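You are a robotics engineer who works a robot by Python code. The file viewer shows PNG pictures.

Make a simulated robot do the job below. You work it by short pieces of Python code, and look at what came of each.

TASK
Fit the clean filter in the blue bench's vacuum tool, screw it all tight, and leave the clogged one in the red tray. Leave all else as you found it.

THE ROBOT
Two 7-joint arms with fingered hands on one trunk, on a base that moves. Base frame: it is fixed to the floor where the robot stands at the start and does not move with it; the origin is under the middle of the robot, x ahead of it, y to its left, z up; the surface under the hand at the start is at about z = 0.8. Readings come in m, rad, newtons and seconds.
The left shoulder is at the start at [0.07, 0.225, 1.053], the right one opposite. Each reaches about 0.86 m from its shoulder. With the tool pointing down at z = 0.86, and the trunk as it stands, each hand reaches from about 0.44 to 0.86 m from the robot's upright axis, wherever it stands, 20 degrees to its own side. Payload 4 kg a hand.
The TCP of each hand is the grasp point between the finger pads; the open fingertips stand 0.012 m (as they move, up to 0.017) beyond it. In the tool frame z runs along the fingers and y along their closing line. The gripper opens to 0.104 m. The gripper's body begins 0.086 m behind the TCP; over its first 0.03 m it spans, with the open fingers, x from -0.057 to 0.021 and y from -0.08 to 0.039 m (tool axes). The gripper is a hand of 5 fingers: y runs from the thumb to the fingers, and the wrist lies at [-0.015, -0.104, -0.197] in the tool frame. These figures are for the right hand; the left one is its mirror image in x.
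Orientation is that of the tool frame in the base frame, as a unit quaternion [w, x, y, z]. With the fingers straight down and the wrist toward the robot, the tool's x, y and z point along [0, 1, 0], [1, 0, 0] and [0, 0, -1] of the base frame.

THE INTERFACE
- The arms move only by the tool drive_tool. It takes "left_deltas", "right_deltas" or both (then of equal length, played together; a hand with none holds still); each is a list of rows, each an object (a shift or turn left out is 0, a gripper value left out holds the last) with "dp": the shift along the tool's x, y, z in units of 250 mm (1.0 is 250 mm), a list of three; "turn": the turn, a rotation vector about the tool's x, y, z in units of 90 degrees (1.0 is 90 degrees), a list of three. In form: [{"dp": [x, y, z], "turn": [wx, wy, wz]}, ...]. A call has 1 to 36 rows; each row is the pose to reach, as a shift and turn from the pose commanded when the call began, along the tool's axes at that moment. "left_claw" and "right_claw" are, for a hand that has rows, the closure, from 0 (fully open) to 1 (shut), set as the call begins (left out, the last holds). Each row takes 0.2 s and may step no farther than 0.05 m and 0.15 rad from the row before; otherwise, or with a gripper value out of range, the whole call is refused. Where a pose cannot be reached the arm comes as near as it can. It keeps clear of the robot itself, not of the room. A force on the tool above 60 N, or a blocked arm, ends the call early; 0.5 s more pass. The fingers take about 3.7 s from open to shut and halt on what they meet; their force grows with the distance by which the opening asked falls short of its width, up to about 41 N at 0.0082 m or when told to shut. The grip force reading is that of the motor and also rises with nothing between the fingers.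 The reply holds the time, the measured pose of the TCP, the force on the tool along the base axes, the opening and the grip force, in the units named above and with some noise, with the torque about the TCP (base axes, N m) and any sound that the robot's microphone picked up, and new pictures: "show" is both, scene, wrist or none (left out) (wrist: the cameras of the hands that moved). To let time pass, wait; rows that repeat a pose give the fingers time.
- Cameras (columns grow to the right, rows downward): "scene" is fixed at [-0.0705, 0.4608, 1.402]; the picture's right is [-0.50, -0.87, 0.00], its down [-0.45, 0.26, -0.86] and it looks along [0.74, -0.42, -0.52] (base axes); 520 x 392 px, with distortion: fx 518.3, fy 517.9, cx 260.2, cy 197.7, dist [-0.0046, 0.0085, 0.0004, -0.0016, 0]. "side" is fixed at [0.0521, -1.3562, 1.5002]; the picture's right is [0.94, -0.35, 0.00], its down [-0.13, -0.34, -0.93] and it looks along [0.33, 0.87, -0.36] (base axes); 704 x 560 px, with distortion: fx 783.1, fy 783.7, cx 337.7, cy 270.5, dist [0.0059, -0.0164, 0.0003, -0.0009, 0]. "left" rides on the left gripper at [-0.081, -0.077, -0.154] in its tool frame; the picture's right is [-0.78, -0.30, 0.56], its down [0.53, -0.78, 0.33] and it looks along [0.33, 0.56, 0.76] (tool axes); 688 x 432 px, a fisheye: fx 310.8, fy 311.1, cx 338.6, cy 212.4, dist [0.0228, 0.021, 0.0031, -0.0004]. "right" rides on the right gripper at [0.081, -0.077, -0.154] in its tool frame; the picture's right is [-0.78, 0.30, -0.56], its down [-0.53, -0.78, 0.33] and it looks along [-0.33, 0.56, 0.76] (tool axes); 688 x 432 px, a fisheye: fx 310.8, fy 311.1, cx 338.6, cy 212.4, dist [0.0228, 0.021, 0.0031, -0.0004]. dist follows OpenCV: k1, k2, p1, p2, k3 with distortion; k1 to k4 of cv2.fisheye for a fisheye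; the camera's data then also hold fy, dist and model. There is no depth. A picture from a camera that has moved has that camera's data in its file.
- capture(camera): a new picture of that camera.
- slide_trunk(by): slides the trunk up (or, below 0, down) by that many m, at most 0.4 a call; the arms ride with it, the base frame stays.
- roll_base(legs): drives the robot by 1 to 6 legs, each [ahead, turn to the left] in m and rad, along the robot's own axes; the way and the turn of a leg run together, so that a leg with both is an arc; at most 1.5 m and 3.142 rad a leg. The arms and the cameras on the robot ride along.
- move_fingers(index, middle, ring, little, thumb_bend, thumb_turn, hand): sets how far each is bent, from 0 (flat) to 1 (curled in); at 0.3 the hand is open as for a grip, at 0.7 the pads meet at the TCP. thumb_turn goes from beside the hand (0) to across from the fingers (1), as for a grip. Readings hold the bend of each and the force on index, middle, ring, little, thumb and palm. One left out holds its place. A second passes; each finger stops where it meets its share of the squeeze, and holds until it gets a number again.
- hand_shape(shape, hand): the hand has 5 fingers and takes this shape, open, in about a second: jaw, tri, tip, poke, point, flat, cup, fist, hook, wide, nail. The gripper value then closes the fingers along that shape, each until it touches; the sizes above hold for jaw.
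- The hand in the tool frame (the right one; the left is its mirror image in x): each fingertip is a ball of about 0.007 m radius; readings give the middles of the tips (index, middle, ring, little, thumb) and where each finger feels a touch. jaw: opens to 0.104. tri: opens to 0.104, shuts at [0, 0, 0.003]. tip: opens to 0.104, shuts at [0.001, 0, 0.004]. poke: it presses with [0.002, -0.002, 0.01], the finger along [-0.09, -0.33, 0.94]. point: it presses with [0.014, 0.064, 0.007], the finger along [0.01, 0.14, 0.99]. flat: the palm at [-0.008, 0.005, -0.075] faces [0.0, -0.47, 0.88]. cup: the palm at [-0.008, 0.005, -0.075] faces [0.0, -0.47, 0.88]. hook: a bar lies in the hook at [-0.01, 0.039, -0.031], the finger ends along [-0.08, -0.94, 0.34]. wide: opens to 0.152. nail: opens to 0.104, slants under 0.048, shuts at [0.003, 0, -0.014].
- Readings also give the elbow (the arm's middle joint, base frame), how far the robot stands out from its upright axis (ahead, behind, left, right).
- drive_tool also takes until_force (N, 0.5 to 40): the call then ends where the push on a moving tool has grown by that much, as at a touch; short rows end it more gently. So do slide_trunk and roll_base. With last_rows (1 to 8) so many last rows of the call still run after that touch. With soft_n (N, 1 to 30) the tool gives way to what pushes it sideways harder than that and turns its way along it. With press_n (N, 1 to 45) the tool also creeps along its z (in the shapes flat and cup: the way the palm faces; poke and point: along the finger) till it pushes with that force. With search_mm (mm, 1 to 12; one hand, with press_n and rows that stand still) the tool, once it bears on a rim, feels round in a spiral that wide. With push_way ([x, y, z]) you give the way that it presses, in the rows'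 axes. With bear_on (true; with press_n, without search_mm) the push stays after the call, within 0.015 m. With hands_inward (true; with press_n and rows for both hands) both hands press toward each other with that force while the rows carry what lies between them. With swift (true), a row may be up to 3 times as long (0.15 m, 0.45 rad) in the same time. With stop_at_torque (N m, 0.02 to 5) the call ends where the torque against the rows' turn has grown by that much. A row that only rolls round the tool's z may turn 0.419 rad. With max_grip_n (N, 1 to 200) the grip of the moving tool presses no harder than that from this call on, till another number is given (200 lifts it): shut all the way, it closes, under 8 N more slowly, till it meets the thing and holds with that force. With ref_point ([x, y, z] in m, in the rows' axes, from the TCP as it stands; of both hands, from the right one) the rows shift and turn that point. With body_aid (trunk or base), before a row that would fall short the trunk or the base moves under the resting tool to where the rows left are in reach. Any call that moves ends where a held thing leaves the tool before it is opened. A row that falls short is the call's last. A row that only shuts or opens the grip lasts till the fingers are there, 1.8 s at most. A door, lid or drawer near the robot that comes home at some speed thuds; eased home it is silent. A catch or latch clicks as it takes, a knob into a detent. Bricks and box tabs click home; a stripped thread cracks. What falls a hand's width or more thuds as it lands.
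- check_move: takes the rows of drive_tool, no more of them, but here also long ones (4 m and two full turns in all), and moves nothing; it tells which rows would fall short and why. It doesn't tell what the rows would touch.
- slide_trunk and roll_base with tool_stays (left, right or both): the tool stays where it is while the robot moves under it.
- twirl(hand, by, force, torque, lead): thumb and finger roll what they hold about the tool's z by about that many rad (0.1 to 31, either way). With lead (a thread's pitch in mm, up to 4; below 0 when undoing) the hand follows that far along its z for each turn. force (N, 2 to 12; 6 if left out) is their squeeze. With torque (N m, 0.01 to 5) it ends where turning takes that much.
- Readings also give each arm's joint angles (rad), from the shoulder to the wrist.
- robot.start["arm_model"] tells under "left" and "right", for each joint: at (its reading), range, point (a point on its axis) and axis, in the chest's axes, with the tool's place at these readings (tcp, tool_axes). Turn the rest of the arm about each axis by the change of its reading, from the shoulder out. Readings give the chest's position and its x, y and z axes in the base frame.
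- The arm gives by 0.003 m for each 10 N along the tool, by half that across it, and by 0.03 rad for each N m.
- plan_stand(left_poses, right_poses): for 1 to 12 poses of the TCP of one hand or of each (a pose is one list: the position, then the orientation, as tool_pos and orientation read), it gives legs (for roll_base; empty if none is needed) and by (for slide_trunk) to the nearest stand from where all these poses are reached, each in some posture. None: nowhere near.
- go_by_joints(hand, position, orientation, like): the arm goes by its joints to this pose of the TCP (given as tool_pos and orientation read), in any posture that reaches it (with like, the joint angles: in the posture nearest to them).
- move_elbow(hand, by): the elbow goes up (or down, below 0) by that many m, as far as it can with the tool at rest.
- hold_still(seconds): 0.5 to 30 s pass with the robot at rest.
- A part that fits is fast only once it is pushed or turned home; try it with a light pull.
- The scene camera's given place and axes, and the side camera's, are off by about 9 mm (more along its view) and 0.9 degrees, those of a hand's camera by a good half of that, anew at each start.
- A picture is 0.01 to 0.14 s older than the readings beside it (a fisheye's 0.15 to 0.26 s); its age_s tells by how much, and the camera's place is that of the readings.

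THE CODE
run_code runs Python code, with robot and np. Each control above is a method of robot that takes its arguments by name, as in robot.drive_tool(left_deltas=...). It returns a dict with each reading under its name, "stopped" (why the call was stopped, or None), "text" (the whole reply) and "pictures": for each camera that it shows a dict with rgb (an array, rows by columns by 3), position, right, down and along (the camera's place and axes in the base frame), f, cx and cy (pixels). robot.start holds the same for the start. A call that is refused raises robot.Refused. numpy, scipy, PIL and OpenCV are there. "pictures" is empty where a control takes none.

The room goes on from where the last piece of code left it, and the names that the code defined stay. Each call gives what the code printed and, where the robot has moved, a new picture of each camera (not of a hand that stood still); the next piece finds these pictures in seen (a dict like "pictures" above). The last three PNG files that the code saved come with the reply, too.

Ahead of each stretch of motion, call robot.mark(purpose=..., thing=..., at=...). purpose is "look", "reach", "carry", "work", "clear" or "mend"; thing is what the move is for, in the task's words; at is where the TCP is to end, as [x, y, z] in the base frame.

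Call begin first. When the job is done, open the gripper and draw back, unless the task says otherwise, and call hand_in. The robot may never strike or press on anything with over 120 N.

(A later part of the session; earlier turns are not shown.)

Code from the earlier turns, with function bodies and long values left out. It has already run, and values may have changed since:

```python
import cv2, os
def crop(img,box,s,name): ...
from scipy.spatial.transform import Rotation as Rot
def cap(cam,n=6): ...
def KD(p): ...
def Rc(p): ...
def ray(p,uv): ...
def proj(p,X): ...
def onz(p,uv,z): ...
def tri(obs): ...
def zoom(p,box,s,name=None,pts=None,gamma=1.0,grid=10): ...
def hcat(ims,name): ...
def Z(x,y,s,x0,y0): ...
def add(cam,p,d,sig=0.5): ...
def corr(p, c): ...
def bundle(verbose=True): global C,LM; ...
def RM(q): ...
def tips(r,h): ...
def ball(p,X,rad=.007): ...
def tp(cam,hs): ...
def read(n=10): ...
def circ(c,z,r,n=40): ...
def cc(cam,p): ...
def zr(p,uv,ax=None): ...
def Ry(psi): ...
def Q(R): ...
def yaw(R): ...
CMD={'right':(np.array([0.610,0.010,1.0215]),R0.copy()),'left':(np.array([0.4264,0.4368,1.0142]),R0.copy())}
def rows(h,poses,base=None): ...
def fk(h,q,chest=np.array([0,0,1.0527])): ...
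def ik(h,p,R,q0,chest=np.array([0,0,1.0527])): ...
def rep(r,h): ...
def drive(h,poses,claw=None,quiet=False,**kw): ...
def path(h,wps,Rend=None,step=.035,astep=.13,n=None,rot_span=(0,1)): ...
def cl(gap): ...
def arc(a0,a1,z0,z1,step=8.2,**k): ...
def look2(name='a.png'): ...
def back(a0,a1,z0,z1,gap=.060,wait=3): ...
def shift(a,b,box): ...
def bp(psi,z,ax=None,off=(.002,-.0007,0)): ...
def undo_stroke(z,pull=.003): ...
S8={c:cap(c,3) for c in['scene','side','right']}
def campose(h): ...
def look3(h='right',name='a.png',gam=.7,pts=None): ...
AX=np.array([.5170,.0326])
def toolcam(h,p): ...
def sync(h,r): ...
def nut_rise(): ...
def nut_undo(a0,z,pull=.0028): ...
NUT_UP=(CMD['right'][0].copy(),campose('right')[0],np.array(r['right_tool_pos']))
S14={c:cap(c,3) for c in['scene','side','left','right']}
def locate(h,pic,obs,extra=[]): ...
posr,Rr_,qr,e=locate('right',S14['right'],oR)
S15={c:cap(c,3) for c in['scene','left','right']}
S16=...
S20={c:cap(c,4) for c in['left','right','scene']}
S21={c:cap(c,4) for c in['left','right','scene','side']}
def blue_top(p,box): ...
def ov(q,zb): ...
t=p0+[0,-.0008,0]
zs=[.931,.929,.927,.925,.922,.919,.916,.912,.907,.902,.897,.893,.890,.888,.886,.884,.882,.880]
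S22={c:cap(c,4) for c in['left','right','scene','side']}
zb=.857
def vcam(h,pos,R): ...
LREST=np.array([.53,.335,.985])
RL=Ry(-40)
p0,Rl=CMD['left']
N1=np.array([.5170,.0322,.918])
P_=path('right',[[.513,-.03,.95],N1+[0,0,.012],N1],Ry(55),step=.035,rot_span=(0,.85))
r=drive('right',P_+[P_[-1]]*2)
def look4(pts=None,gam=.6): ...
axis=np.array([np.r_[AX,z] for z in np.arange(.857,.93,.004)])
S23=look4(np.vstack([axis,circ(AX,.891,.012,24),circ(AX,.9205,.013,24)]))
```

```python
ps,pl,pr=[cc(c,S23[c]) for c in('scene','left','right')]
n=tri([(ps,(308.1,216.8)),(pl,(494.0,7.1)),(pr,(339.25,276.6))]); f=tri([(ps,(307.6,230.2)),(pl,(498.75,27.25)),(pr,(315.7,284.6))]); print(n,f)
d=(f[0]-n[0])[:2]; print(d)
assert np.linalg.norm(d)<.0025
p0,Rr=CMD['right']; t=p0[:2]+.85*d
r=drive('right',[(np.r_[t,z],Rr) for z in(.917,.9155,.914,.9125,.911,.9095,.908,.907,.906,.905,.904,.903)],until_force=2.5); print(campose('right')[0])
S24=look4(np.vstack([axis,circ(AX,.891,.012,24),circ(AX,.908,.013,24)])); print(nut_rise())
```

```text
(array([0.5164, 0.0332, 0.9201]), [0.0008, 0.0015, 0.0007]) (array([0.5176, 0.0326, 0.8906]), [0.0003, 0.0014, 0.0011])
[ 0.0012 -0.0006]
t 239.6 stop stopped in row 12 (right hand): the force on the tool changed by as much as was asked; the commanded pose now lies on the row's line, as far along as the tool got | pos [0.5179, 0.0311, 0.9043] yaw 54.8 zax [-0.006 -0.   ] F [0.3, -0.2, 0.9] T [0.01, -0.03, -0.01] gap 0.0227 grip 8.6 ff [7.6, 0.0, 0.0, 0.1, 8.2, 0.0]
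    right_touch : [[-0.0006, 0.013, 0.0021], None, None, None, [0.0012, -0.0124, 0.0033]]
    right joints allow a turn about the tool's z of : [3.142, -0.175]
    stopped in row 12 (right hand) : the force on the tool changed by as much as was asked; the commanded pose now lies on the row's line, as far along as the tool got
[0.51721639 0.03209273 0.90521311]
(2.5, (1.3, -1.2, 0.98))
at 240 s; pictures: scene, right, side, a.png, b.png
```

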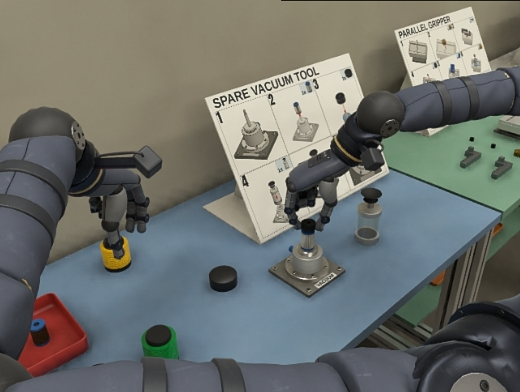

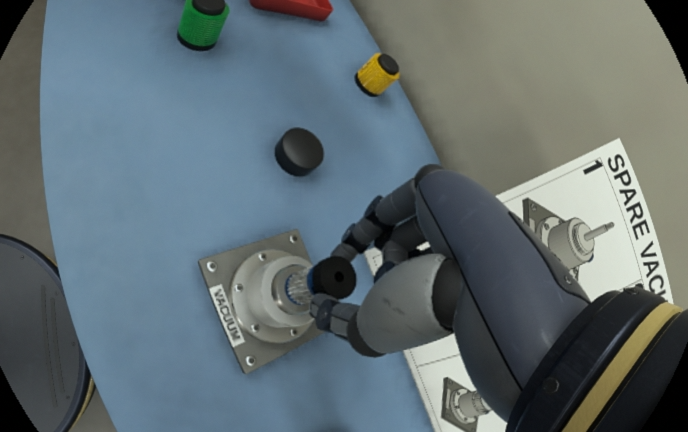

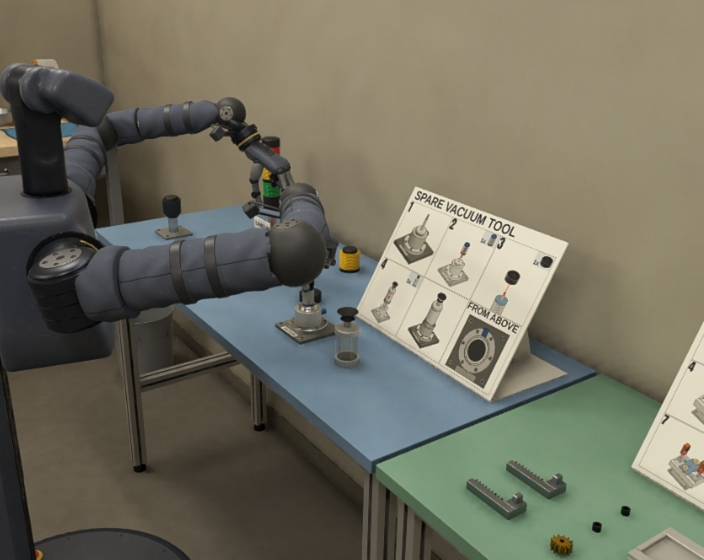

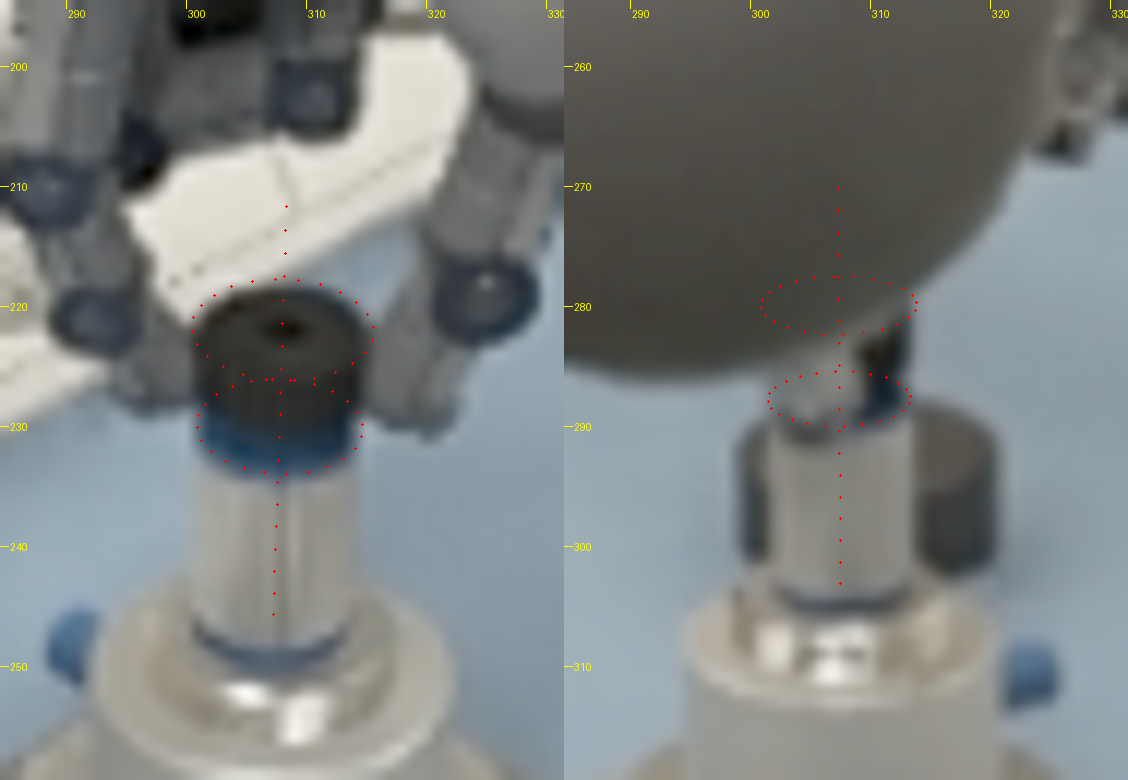

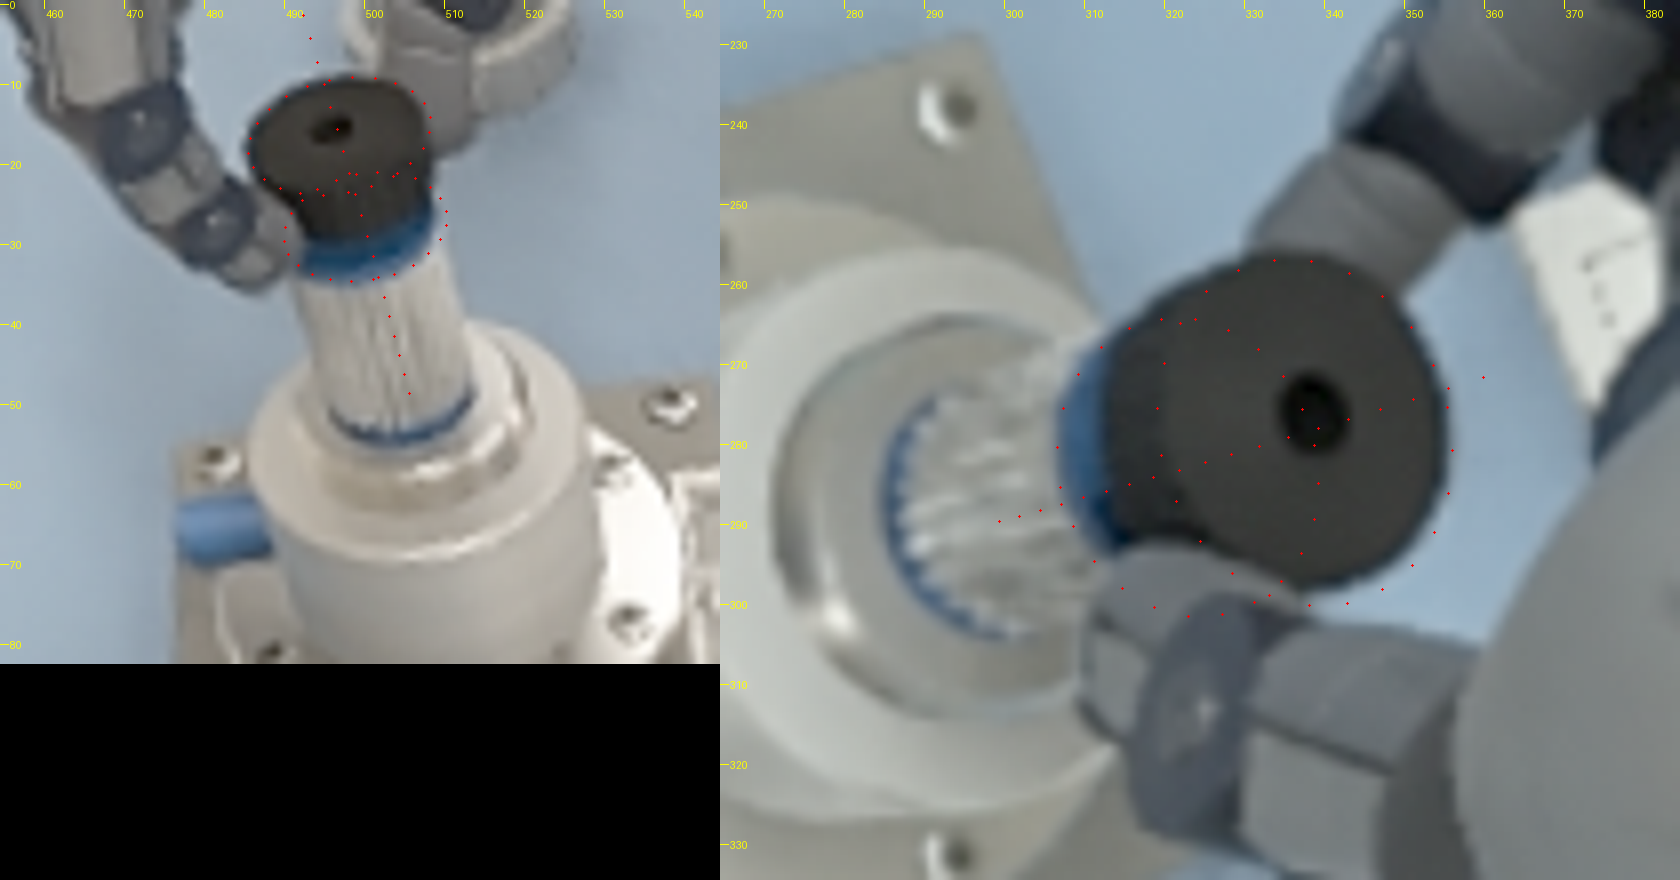

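```python
robot.mark(purpose='work',thing="filter's nut",at=[AX[0],AX[1],.902])
sync('right',r); NK=dict(ax=AX+[.0003,-.0003],off=(-.0004,-.0004,0))
def hole(S=None):
    out=[]
    for c,(u,v),w in[('scene',(308,222.3),3),('left',(495.6,16.5),4)]:
        p=cap(c,3) if S is None else S[c]; x0,y0=int(u-w),int(v-w)
        a=cv2.GaussianBlur(cv2.resize(p['rgb'][y0-3:y0+2*w+5,x0-3:x0+2*w+5].astype(np.float32).mean(2),None,fx=10,fy=10,interpolation=cv2.INTER_CUBIC),(0,0),10)[30:-30,30:-30]
        iy,ix=np.unravel_index(a.argmin(),a.shape); out.append((round((ix+.5)/10+x0-.5,2),round((iy+.5)/10+y0-.5,2)))
    return np.array(out).tolist()
print(hole(S24))
nt=0; z=.9048
r=drive('right',[bp(54,z-.001,**NK)]+arc(54,-65,z-.001,z-.0017,**NK),stop_at_torque=.12); nt+=120; print(hole())
def nut_do(z,a0=-65,a1=-65,tq=.12,grip=9,push=.0011,step=8.2):
    drive('right',[bp(a0,z,**NK)]*2+arc(a0,55,z,z,step=16.5,**NK),claw=cl(.038),quiet=True)
    drive('right',[bp(55,z,**NK)],claw=cl(.018),max_grip_n=grip,quiet=True); print('before',hole())
    return drive('right',arc(55,a1,z,z-push,step=step,**NK),stop_at_torque=tq)
if not r['stopped']:
    for i in range(2):
        r=nut_do(.9048-.001*nt/360); nt+=120
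        if r['stopped']: break
print(nt,hole())
S25=look4(np.vstack([axis,circ(AX,.891,.012,24),circ(AX,.908,.013,24)]))
```

```text
[[308.25, 221.95], [496.55, 15.55]]
t 243.1 stop None | pos [0.5162, 0.0321, 0.9036] yaw -64.8 zax [ 0.011 -0.002] F [-1.2, -0.2, 2.5] T [-0.01, -0.01, 0.03] gap 0.024 grip 9.7 ff [7.9, 0.0, 0.0, 0.0, 7.8, 0.1]
    right_touch : [[0.0002, 0.0129, 0.0033], None, None, None, [-0.0006, -0.0118, 0.0025]]
    right joints allow a turn about the tool's z of : [1.222, -2.269]
[[309.05, 222.05], [490.55, 16.35]]
before [[308.05, 222.15], [496.55, 15.85]]
t 250.2 stop None | pos [0.5156, 0.0337, 0.9025] yaw -64.9 zax [0.006 0.001] F [-2.8, -0.9, -0.1] T [-0.03, 0.0, -0.01] gap 0.0216 grip 8.8 ff [7.5, 0.1, 0.0, 0.0, 8.3, 0.0]
    right_touch : [[0.001, 0.0133, 0.0042], None, None, None, [-0.0002, -0.0125, 0.0026]]
    right joints allow a turn about the tool's z of : [1.222, -2.269]
before [[307.85, 222.25], [496.75, 16.05]]
t 260.2 stop None | pos [0.5171, 0.0334, 0.9017] yaw -64.9 zax [0.008 0.002] F [-1.0, -1.3, 2.5] T [0.02, 0.03, 0.04] gap 0.0202 grip 9.1 ff [9.2, 0.0, 0.1, 0.0, 7.7, 0.1]
    right_touch : [[-0.0003, 0.0111, 0.0031], None, None, None, [0.0008, -0.013, 0.0029]]
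    right joints allow a turn about the tool's z of : [1.222, -2.269]
360 [[309.25, 222.25], [496.35, 11.55]]
at 260 s; pictures: scene, right, side, a.png, b.png
```

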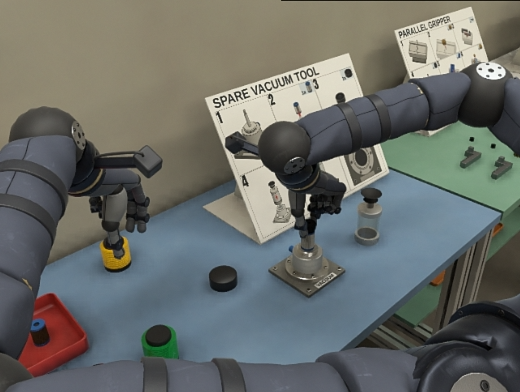

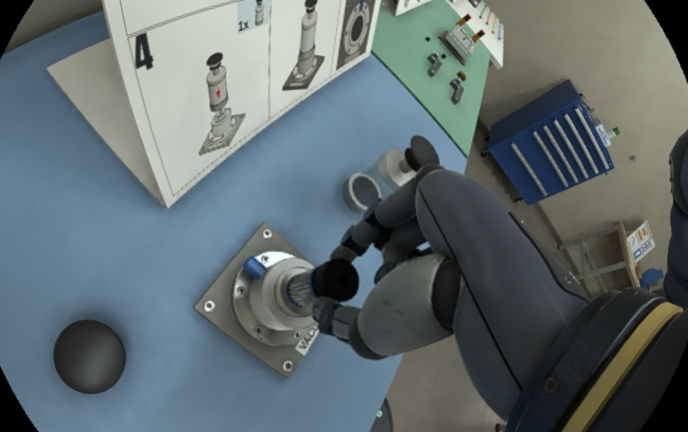

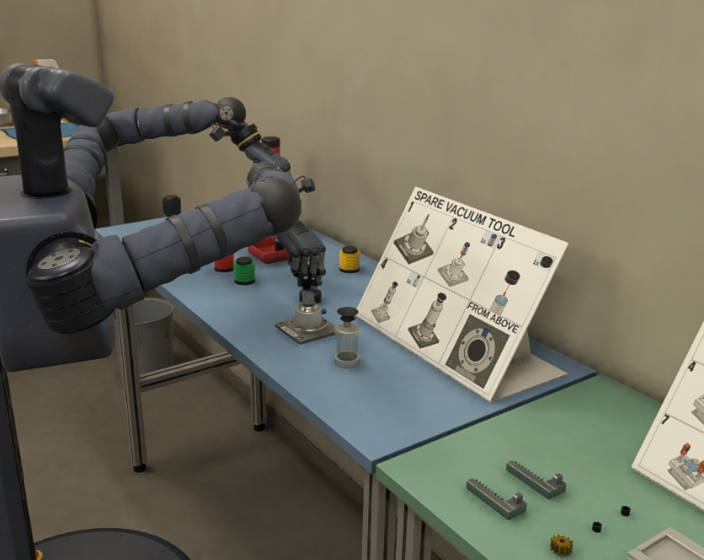

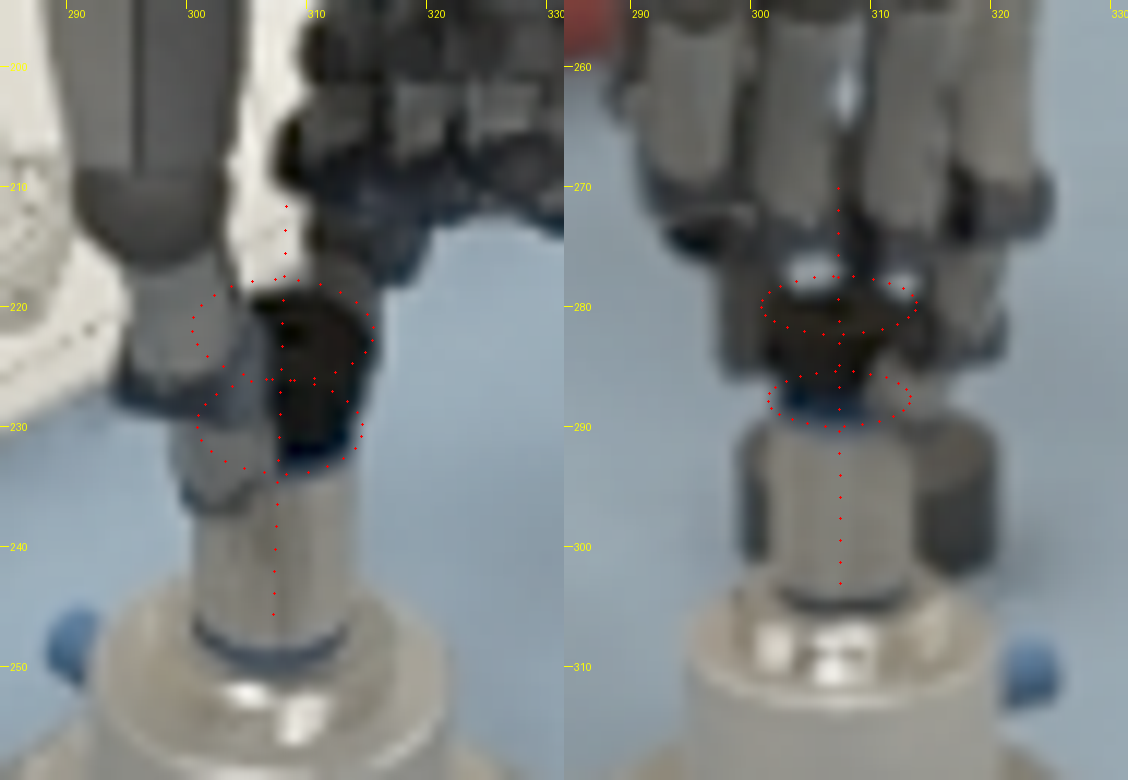

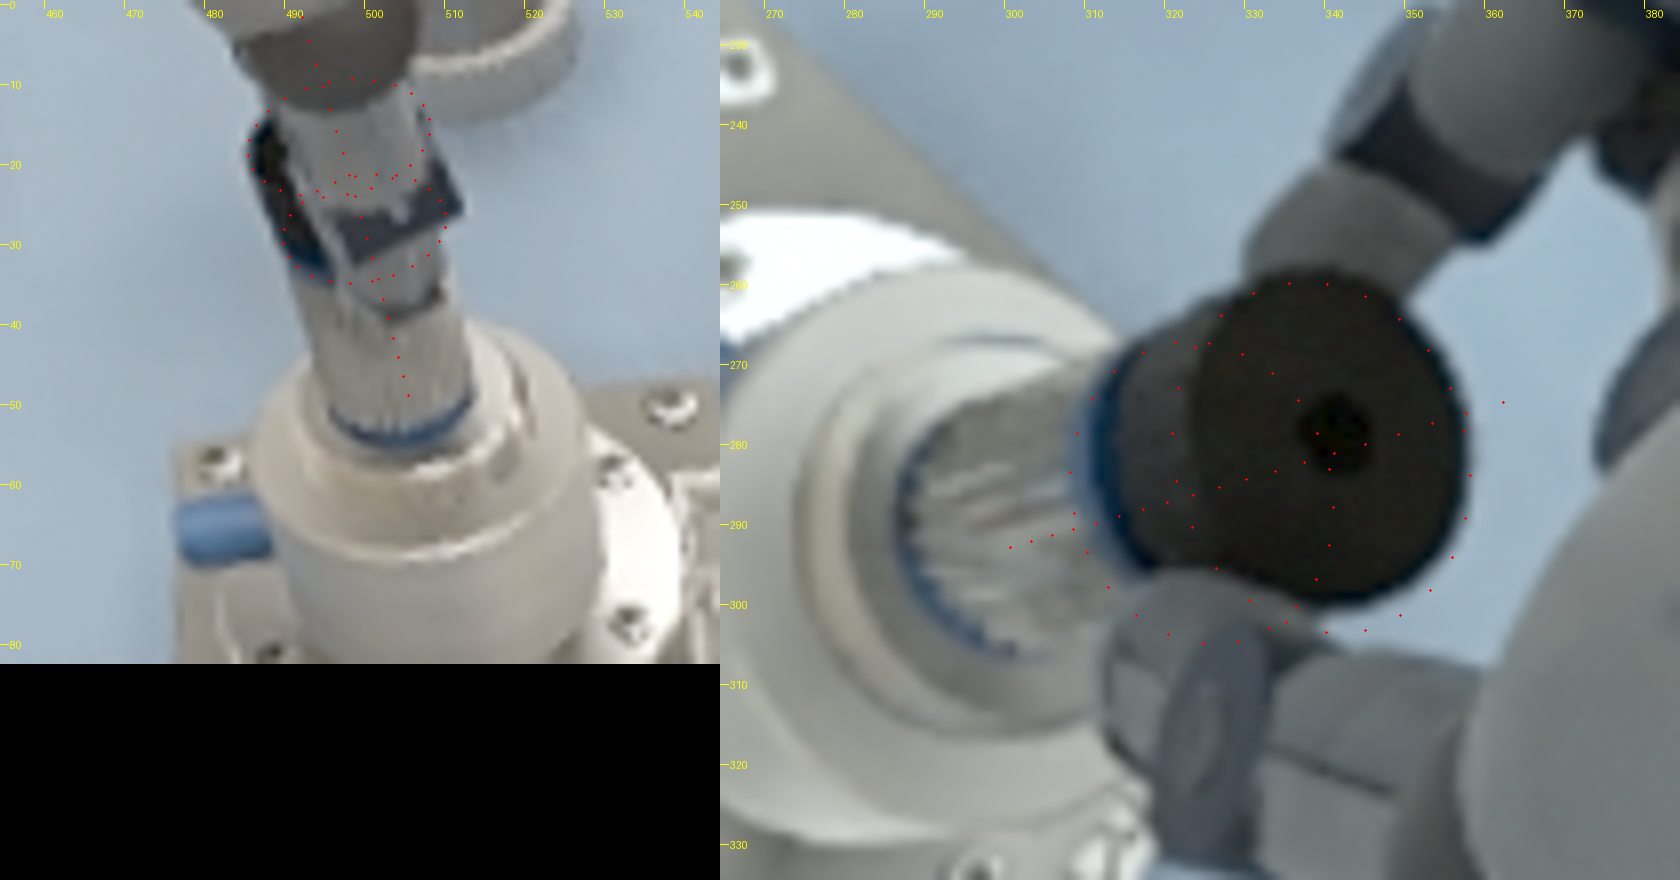

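```python
NK=dict(ax=AX+[-.0002,-.0005],off=(-.0002,-.0002,0))
for i in range(7):
    r=nut_do(.9053-.001*nt/360,push=.0005,grip=12); nt+=120
    print(nt)
    if r['stopped'] or r['right_torque'][2]>.08: break
S26=look4(np.vstack([axis,circ(AX,.891,.012,24),circ(AX,.905,.013,24)]))
```

```text
before [[308.05, 222.35], [497.05, 15.85]]
t 268.3 stop None | pos [0.5154, 0.0305, 0.9027] yaw -64.9 zax [ 0.006 -0.001] F [-3.5, -1.7, -0.5] T [0.01, 0.02, 0.08] gap 0.0209 grip 12.0 ff [10.1, 0.0, 0.0, 0.0, 11.0, 0.1]
    right_touch : [[0.0012, 0.0126, 0.0039], None, None, None, [0.001, -0.013, 0.003]]
    right joints allow a turn about the tool's z of : [4.014, -2.269]
480
before [[307.85, 222.55], [496.65, 16.35]]
t 277.9 stop None | pos [0.5168, 0.0329, 0.9032] yaw -64.8 zax [ 0.01  -0.008] F [-1.0, -2.7, -0.2] T [-0.03, -0.02, 0.06] gap 0.0202 grip 11.8 ff [10.6, 0.0, 0.1, 0.0, 9.3, 0.0]
    right_touch : [[-0.0006, 0.0126, 0.004], None, None, None, [0.0023, -0.013, 0.0028]]
    right joints allow a turn about the tool's z of : [1.222, -2.269]
600
before [[307.95, 222.65], [496.55, 16.75]]
t 285.9 stop None | pos [0.5161, 0.0316, 0.9018] yaw -64.8 zax [ 0.007 -0.003] F [0.1, 0.5, -1.1] T [0.0, -0.07, 0.05] gap 0.0203 grip 11.5 ff [10.4, 0.1, 0.0, 0.0, 10.8, 0.1]
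    right_touch : [[-0.0009, 0.0117, 0.0043], None, None, None, [0.0011, -0.0131, 0.0024]]
    right joints allow a turn about the tool's z of : [4.014, -2.269]
720
before [[307.95, 223.05], [496.85, 16.95]]
t 294.6 stop None | pos [0.5175, 0.0308, 0.9017] yaw -64.8 zax [0.008 0.002] F [-1.8, -0.2, -1.2] T [0.01, 0.02, 0.04] gap 0.021 grip 11.7 ff [10.1, 0.0, 0.0, 0.1, 11.3, 0.1]
    right_touch : [[0.0003, 0.0138, 0.0042], None, None, None, [0.0013, -0.0122, 0.0025]]
    right joints allow a turn about the tool's z of : [4.014, -2.269]
840
before [[307.85, 223.15], [497.05, 17.15]]
t 304.9 stop None | pos [0.5168, 0.0319, 0.901] yaw -64.7 zax [0.005 0.003] F [-2.4, 1.1, 0.4] T [-0.02, 0.05, 0.05] gap 0.0212 grip 11.9 ff [8.3, 0.0, 0.0, 0.0, 10.2, 0.1]
    right_touch : [[0.0006, 0.0122, 0.0032], None, None, None, [0.0025, -0.0134, 0.0024]]
    right joints allow a turn about the tool's z of : [4.014, -2.269]
960
before [[308.05, 223.25], [497.15, 17.35]]
t 313.9 stop None | pos [0.5168, 0.0322, 0.9008] yaw -64.8 zax [ 0.009 -0.002] F [1.8, 2.4, -0.1] T [0.0, -0.01, 0.05] gap 0.022 grip 12.1 ff [9.9, 0.0, 0.1, 0.0, 10.5, 0.0]
    right_touch : [[0.0001, 0.0123, 0.0043], None, None, None, [0.0011, -0.0124, 0.0022]]
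    right joints allow a turn about the tool's z of : [4.014, -2.269]
1080
before [[307.85, 223.45], [497.25, 17.25]]
t 322.3 stop stopped in row 9 (right hand): the torque grew by the amount asked; the commanded pose is now the measured one | pos [0.5165, 0.0312, 0.8993] yaw -5.5 zax [0.006 0.003] F [1.6, -1.0, 0.8] T [0.01, -0.02, 0.15] gap 0.0209 grip 10.1 ff [9.0, 0.1, 0.0, 0.1, 7.8, 0.1]
    right_touch : [[0.0005, 0.0116, 0.0042], None, None, None, [0.0014, -0.0136, 0.0035]]
    right joints allow a turn about the tool's z of : [5.061, -1.222]
    stopped in row 9 (right hand) : the torque grew by the amount asked; the commanded pose is now the measured one
1200
at 322 s; pictures: scene, right, side, a.png, b.png
```

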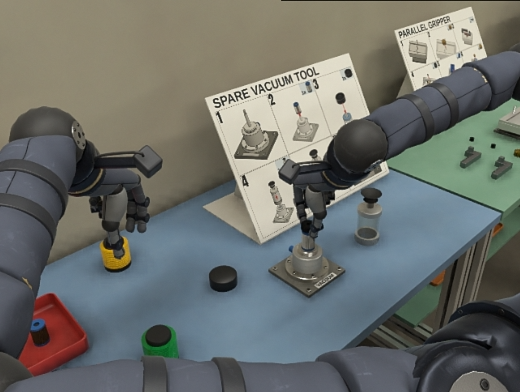

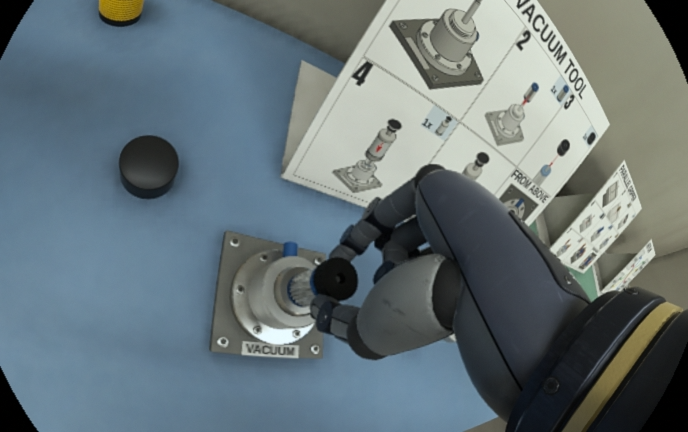

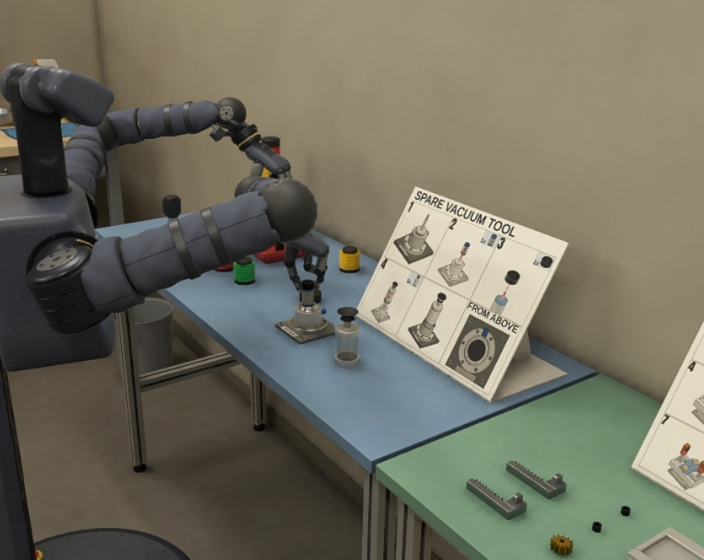

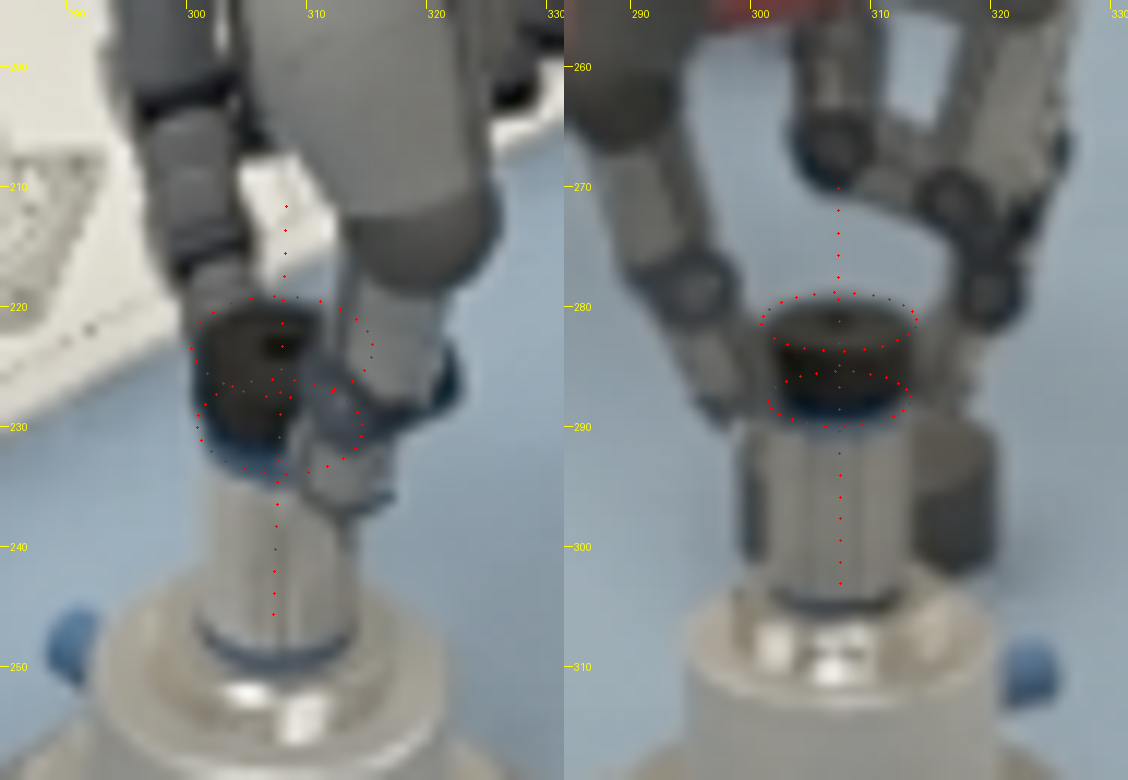

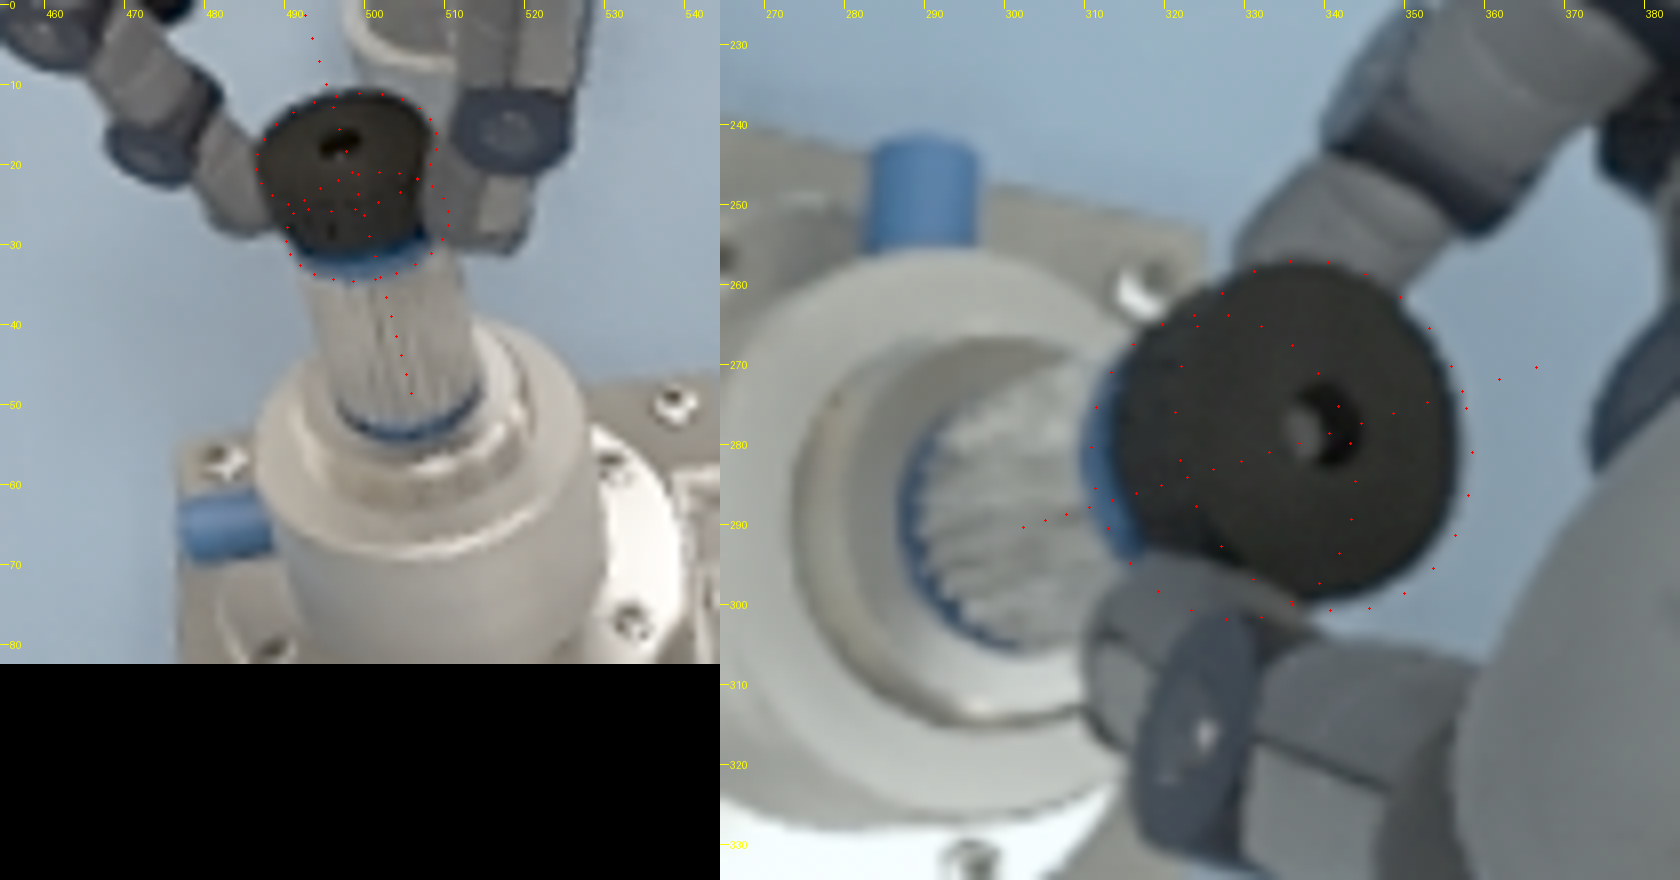

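```python
p0,Rr=sync('right',r); a0=yaw(Rr)
def turned_pose(d): return (p0,Rot.from_euler('z',-d,degrees=True).as_matrix()@Rr)
r=drive('right',[turned_pose(d) for d in(0,1,3,5,7,9,11,13,15,17,19,21,23,25)],claw=cl(.012),max_grip_n=24,stop_at_torque=.11)
print(r['right_fingertips'])
S27=look4()
```

```text
t 325.7 stop stopped in row 12 (right hand): the torque grew by the amount asked; the commanded pose is now the measured one | pos [0.5163, 0.0314, 0.8994] yaw -24.2 zax [ 0.005 -0.004] F [0.0, 0.5, -0.2] T [0.03, 0.0, 0.2] gap 0.018 grip 23.3 ff [23.7, 0.0, 0.0, 0.0, 23.5, 0.0]
    right_touch : [[0.0011, 0.0125, 0.0049], None, None, None, [0.0, -0.0128, 0.0029]]
    right joints allow a turn about the tool's z of : [4.712, -1.571]
    stopped in row 12 (right hand) : the torque grew by the amount asked; the commanded pose is now the measured one
[[0.0007, 0.0162, 0.0043], [-0.0084, -0.0033, -0.0584], [-0.0249, -0.0033, -0.0658], [-0.0374, -0.0057, -0.071], [0.0001, -0.0167, 0.0031]]
at 326 s; pictures: scene, right, side, a.png, b.png
```

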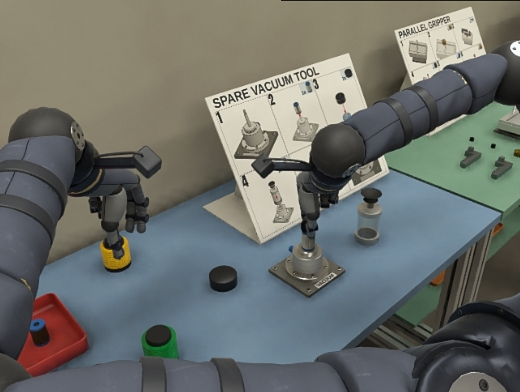

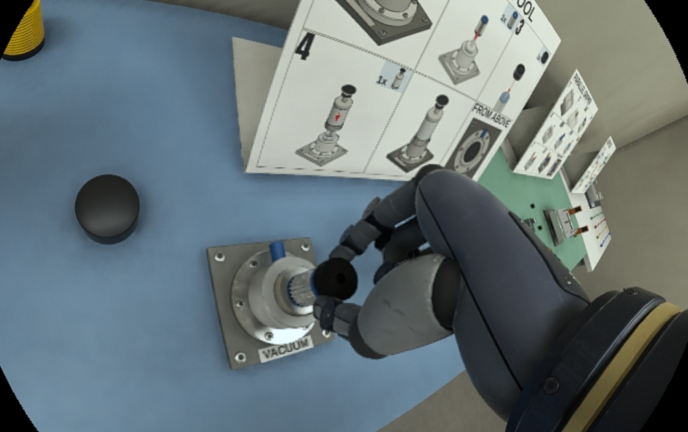

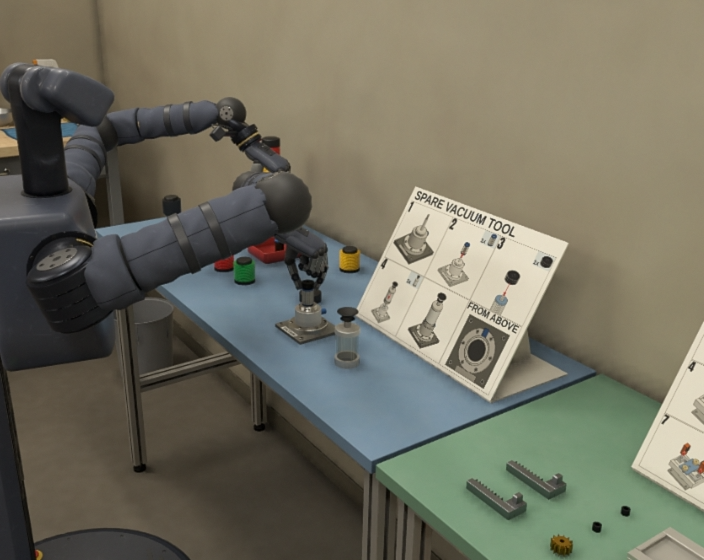

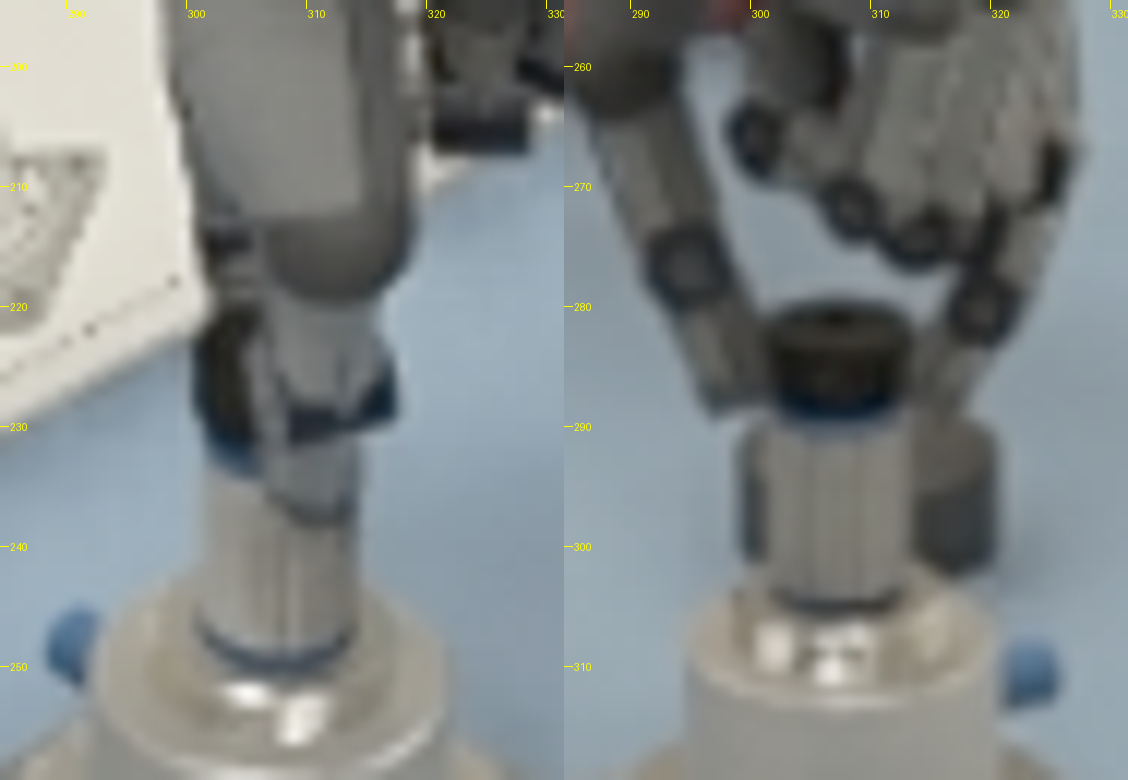

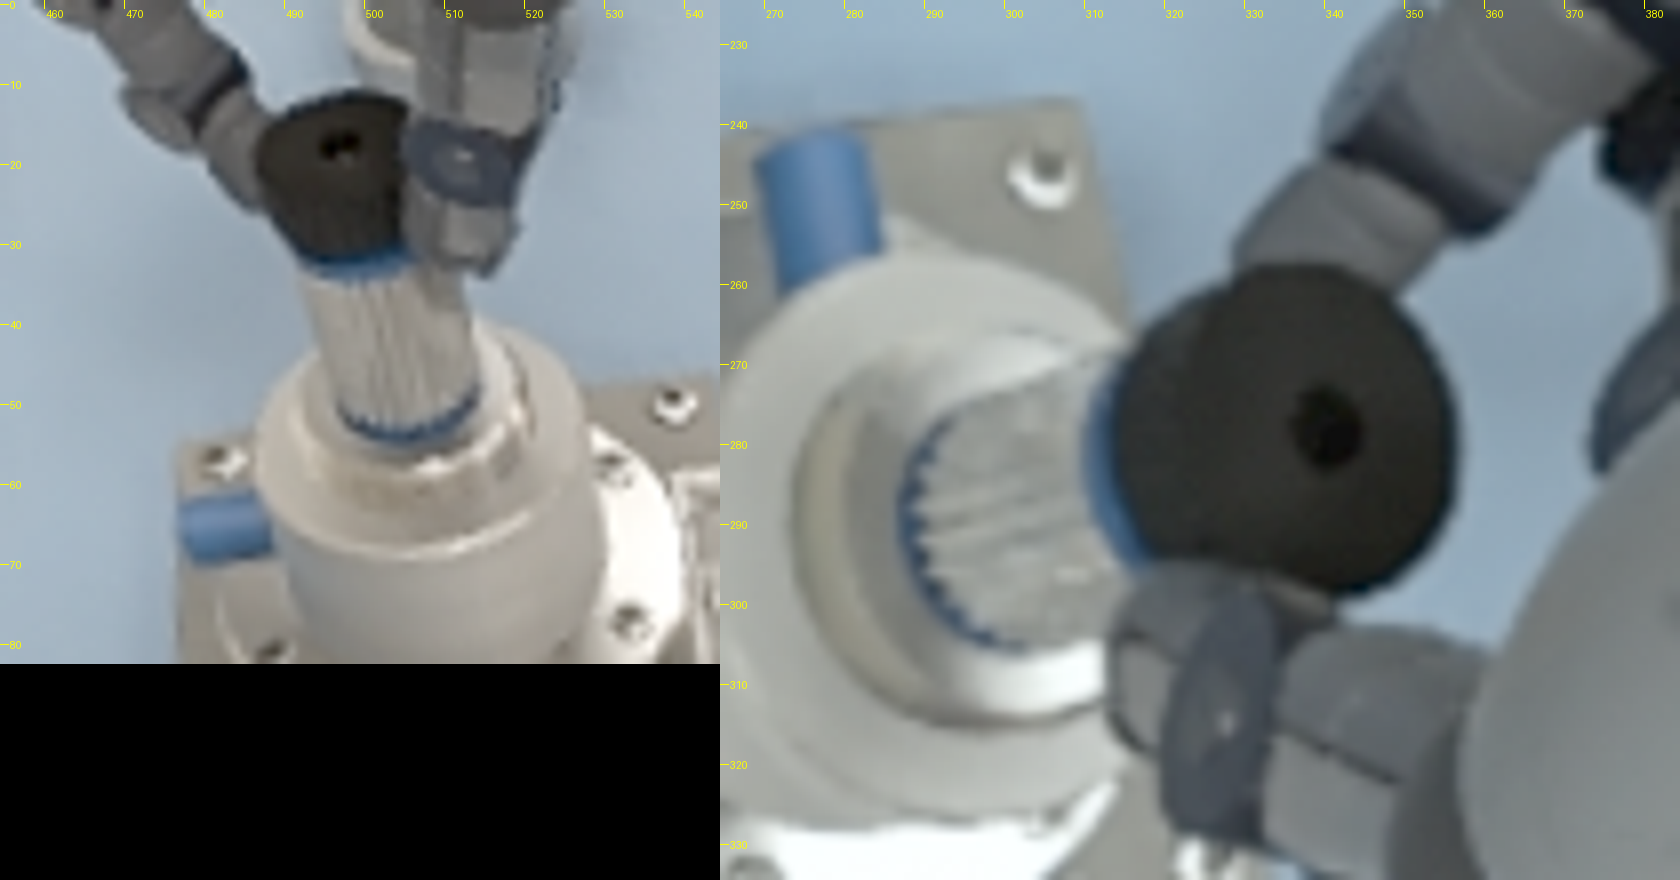

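```python
p0,Rr=sync('right',r)
robot.mark(purpose='clear',thing="filter's nut",at=[AX[0],AX[1],.935])
BW=LM['pcup'][:2].copy(); BK=dict(ax=BW,off=(.002,-.0007,0))
hv=bp(30,.935,**BK)
P_=path('right',[p0+[0,0,.025],p0+[.003,-.03,.045],hv[0]+[-.004,.035,.008],hv[0]],hv[1],step=.03,rot_span=(.15,1))
print(robot.check_move(right_deltas=rows('right',P_+[bp(30,.867,**BK)]))['text'])
r=drive('right',[(p0,Rr)],claw=cl(.042),quiet=True)
robot.mark(purpose='reach',thing="vacuum tool's bowl",at=[BW[0],BW[1],.867])
r=drive('right',P_,claw=cl(.09))
r=robot.hand_shape(shape='jaw',hand='right'); rep(r,'right'); print(campose('right')[0],CMD['right'][0])
S28={c:cap(c,4) for c in['left','right','scene','side']}
print(hole(S28),hole({'scene':S8['scene'],'left':S28['left']}))
pr=cc('right',S28['right'])
pts=np.vstack([proj(pr,circ(BW,z,rr,30)) for z,rr in[(.9044,.0195),(.870,.0233),(.8115,.024)]]+[proj(pr,[LM[k] for k in['FL','FR','NL','NR','bBL','nut']])])
zoom(S28['right'],(80,20,440,380),4,'a.png',pts=pts,gamma=.7,grid=20)
hcat([zoom(S28['scene'],(290,210,326,260),12,gamma=.6),zoom(S8['scene'],(290,210,326,260),12,gamma=.6),zoom(S28['left'],(470,0,530,70),8,gamma=.6)],'b.png')
```

```text
every row is in reach
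right fingertips at the last pose, as now bent (base frame): [[0.551, -0.118, 0.864], [0.539, -0.135, 0.927], [0.546, -0.151, 0.934], [0.55, -0.162, 0.939], [0.523, -0.135, 0.865]]
t 329.9 stop None | pos [0.5373, -0.1271, 0.9347] yaw 29.7 zax [0. 0.] F [1.0, 0.4, -0.9] T [-0.01, -0.01, -0.02] gap 0.0912 grip 0.1 ff [0.1, 0.0, 0.0, 0.1, 0.0, 0.1]
    right joints allow a turn about the tool's z of : [5.934, -0.349]
t 330.8 stop None | pos [0.5375, -0.1276, 0.9344] yaw 29.5 zax [ 0.002 -0.001] F [0.3, -0.2, 0.2] T [0.01, -0.02, 0.02] gap 0.0974 grip 0.0 ff [0.1, 0.0, 0.0, 0.0, 0.1, 0.0]
[ 0.53664751 -0.12791973  0.93472592] [ 0.53845375 -0.12655095  0.935     ]
[[307.85, 223.55], [496.75, 17.85]] [[307.85, 223.45], [496.75, 17.85]]
at 331 s; pictures: scene, right, side, a.png, b.png
```

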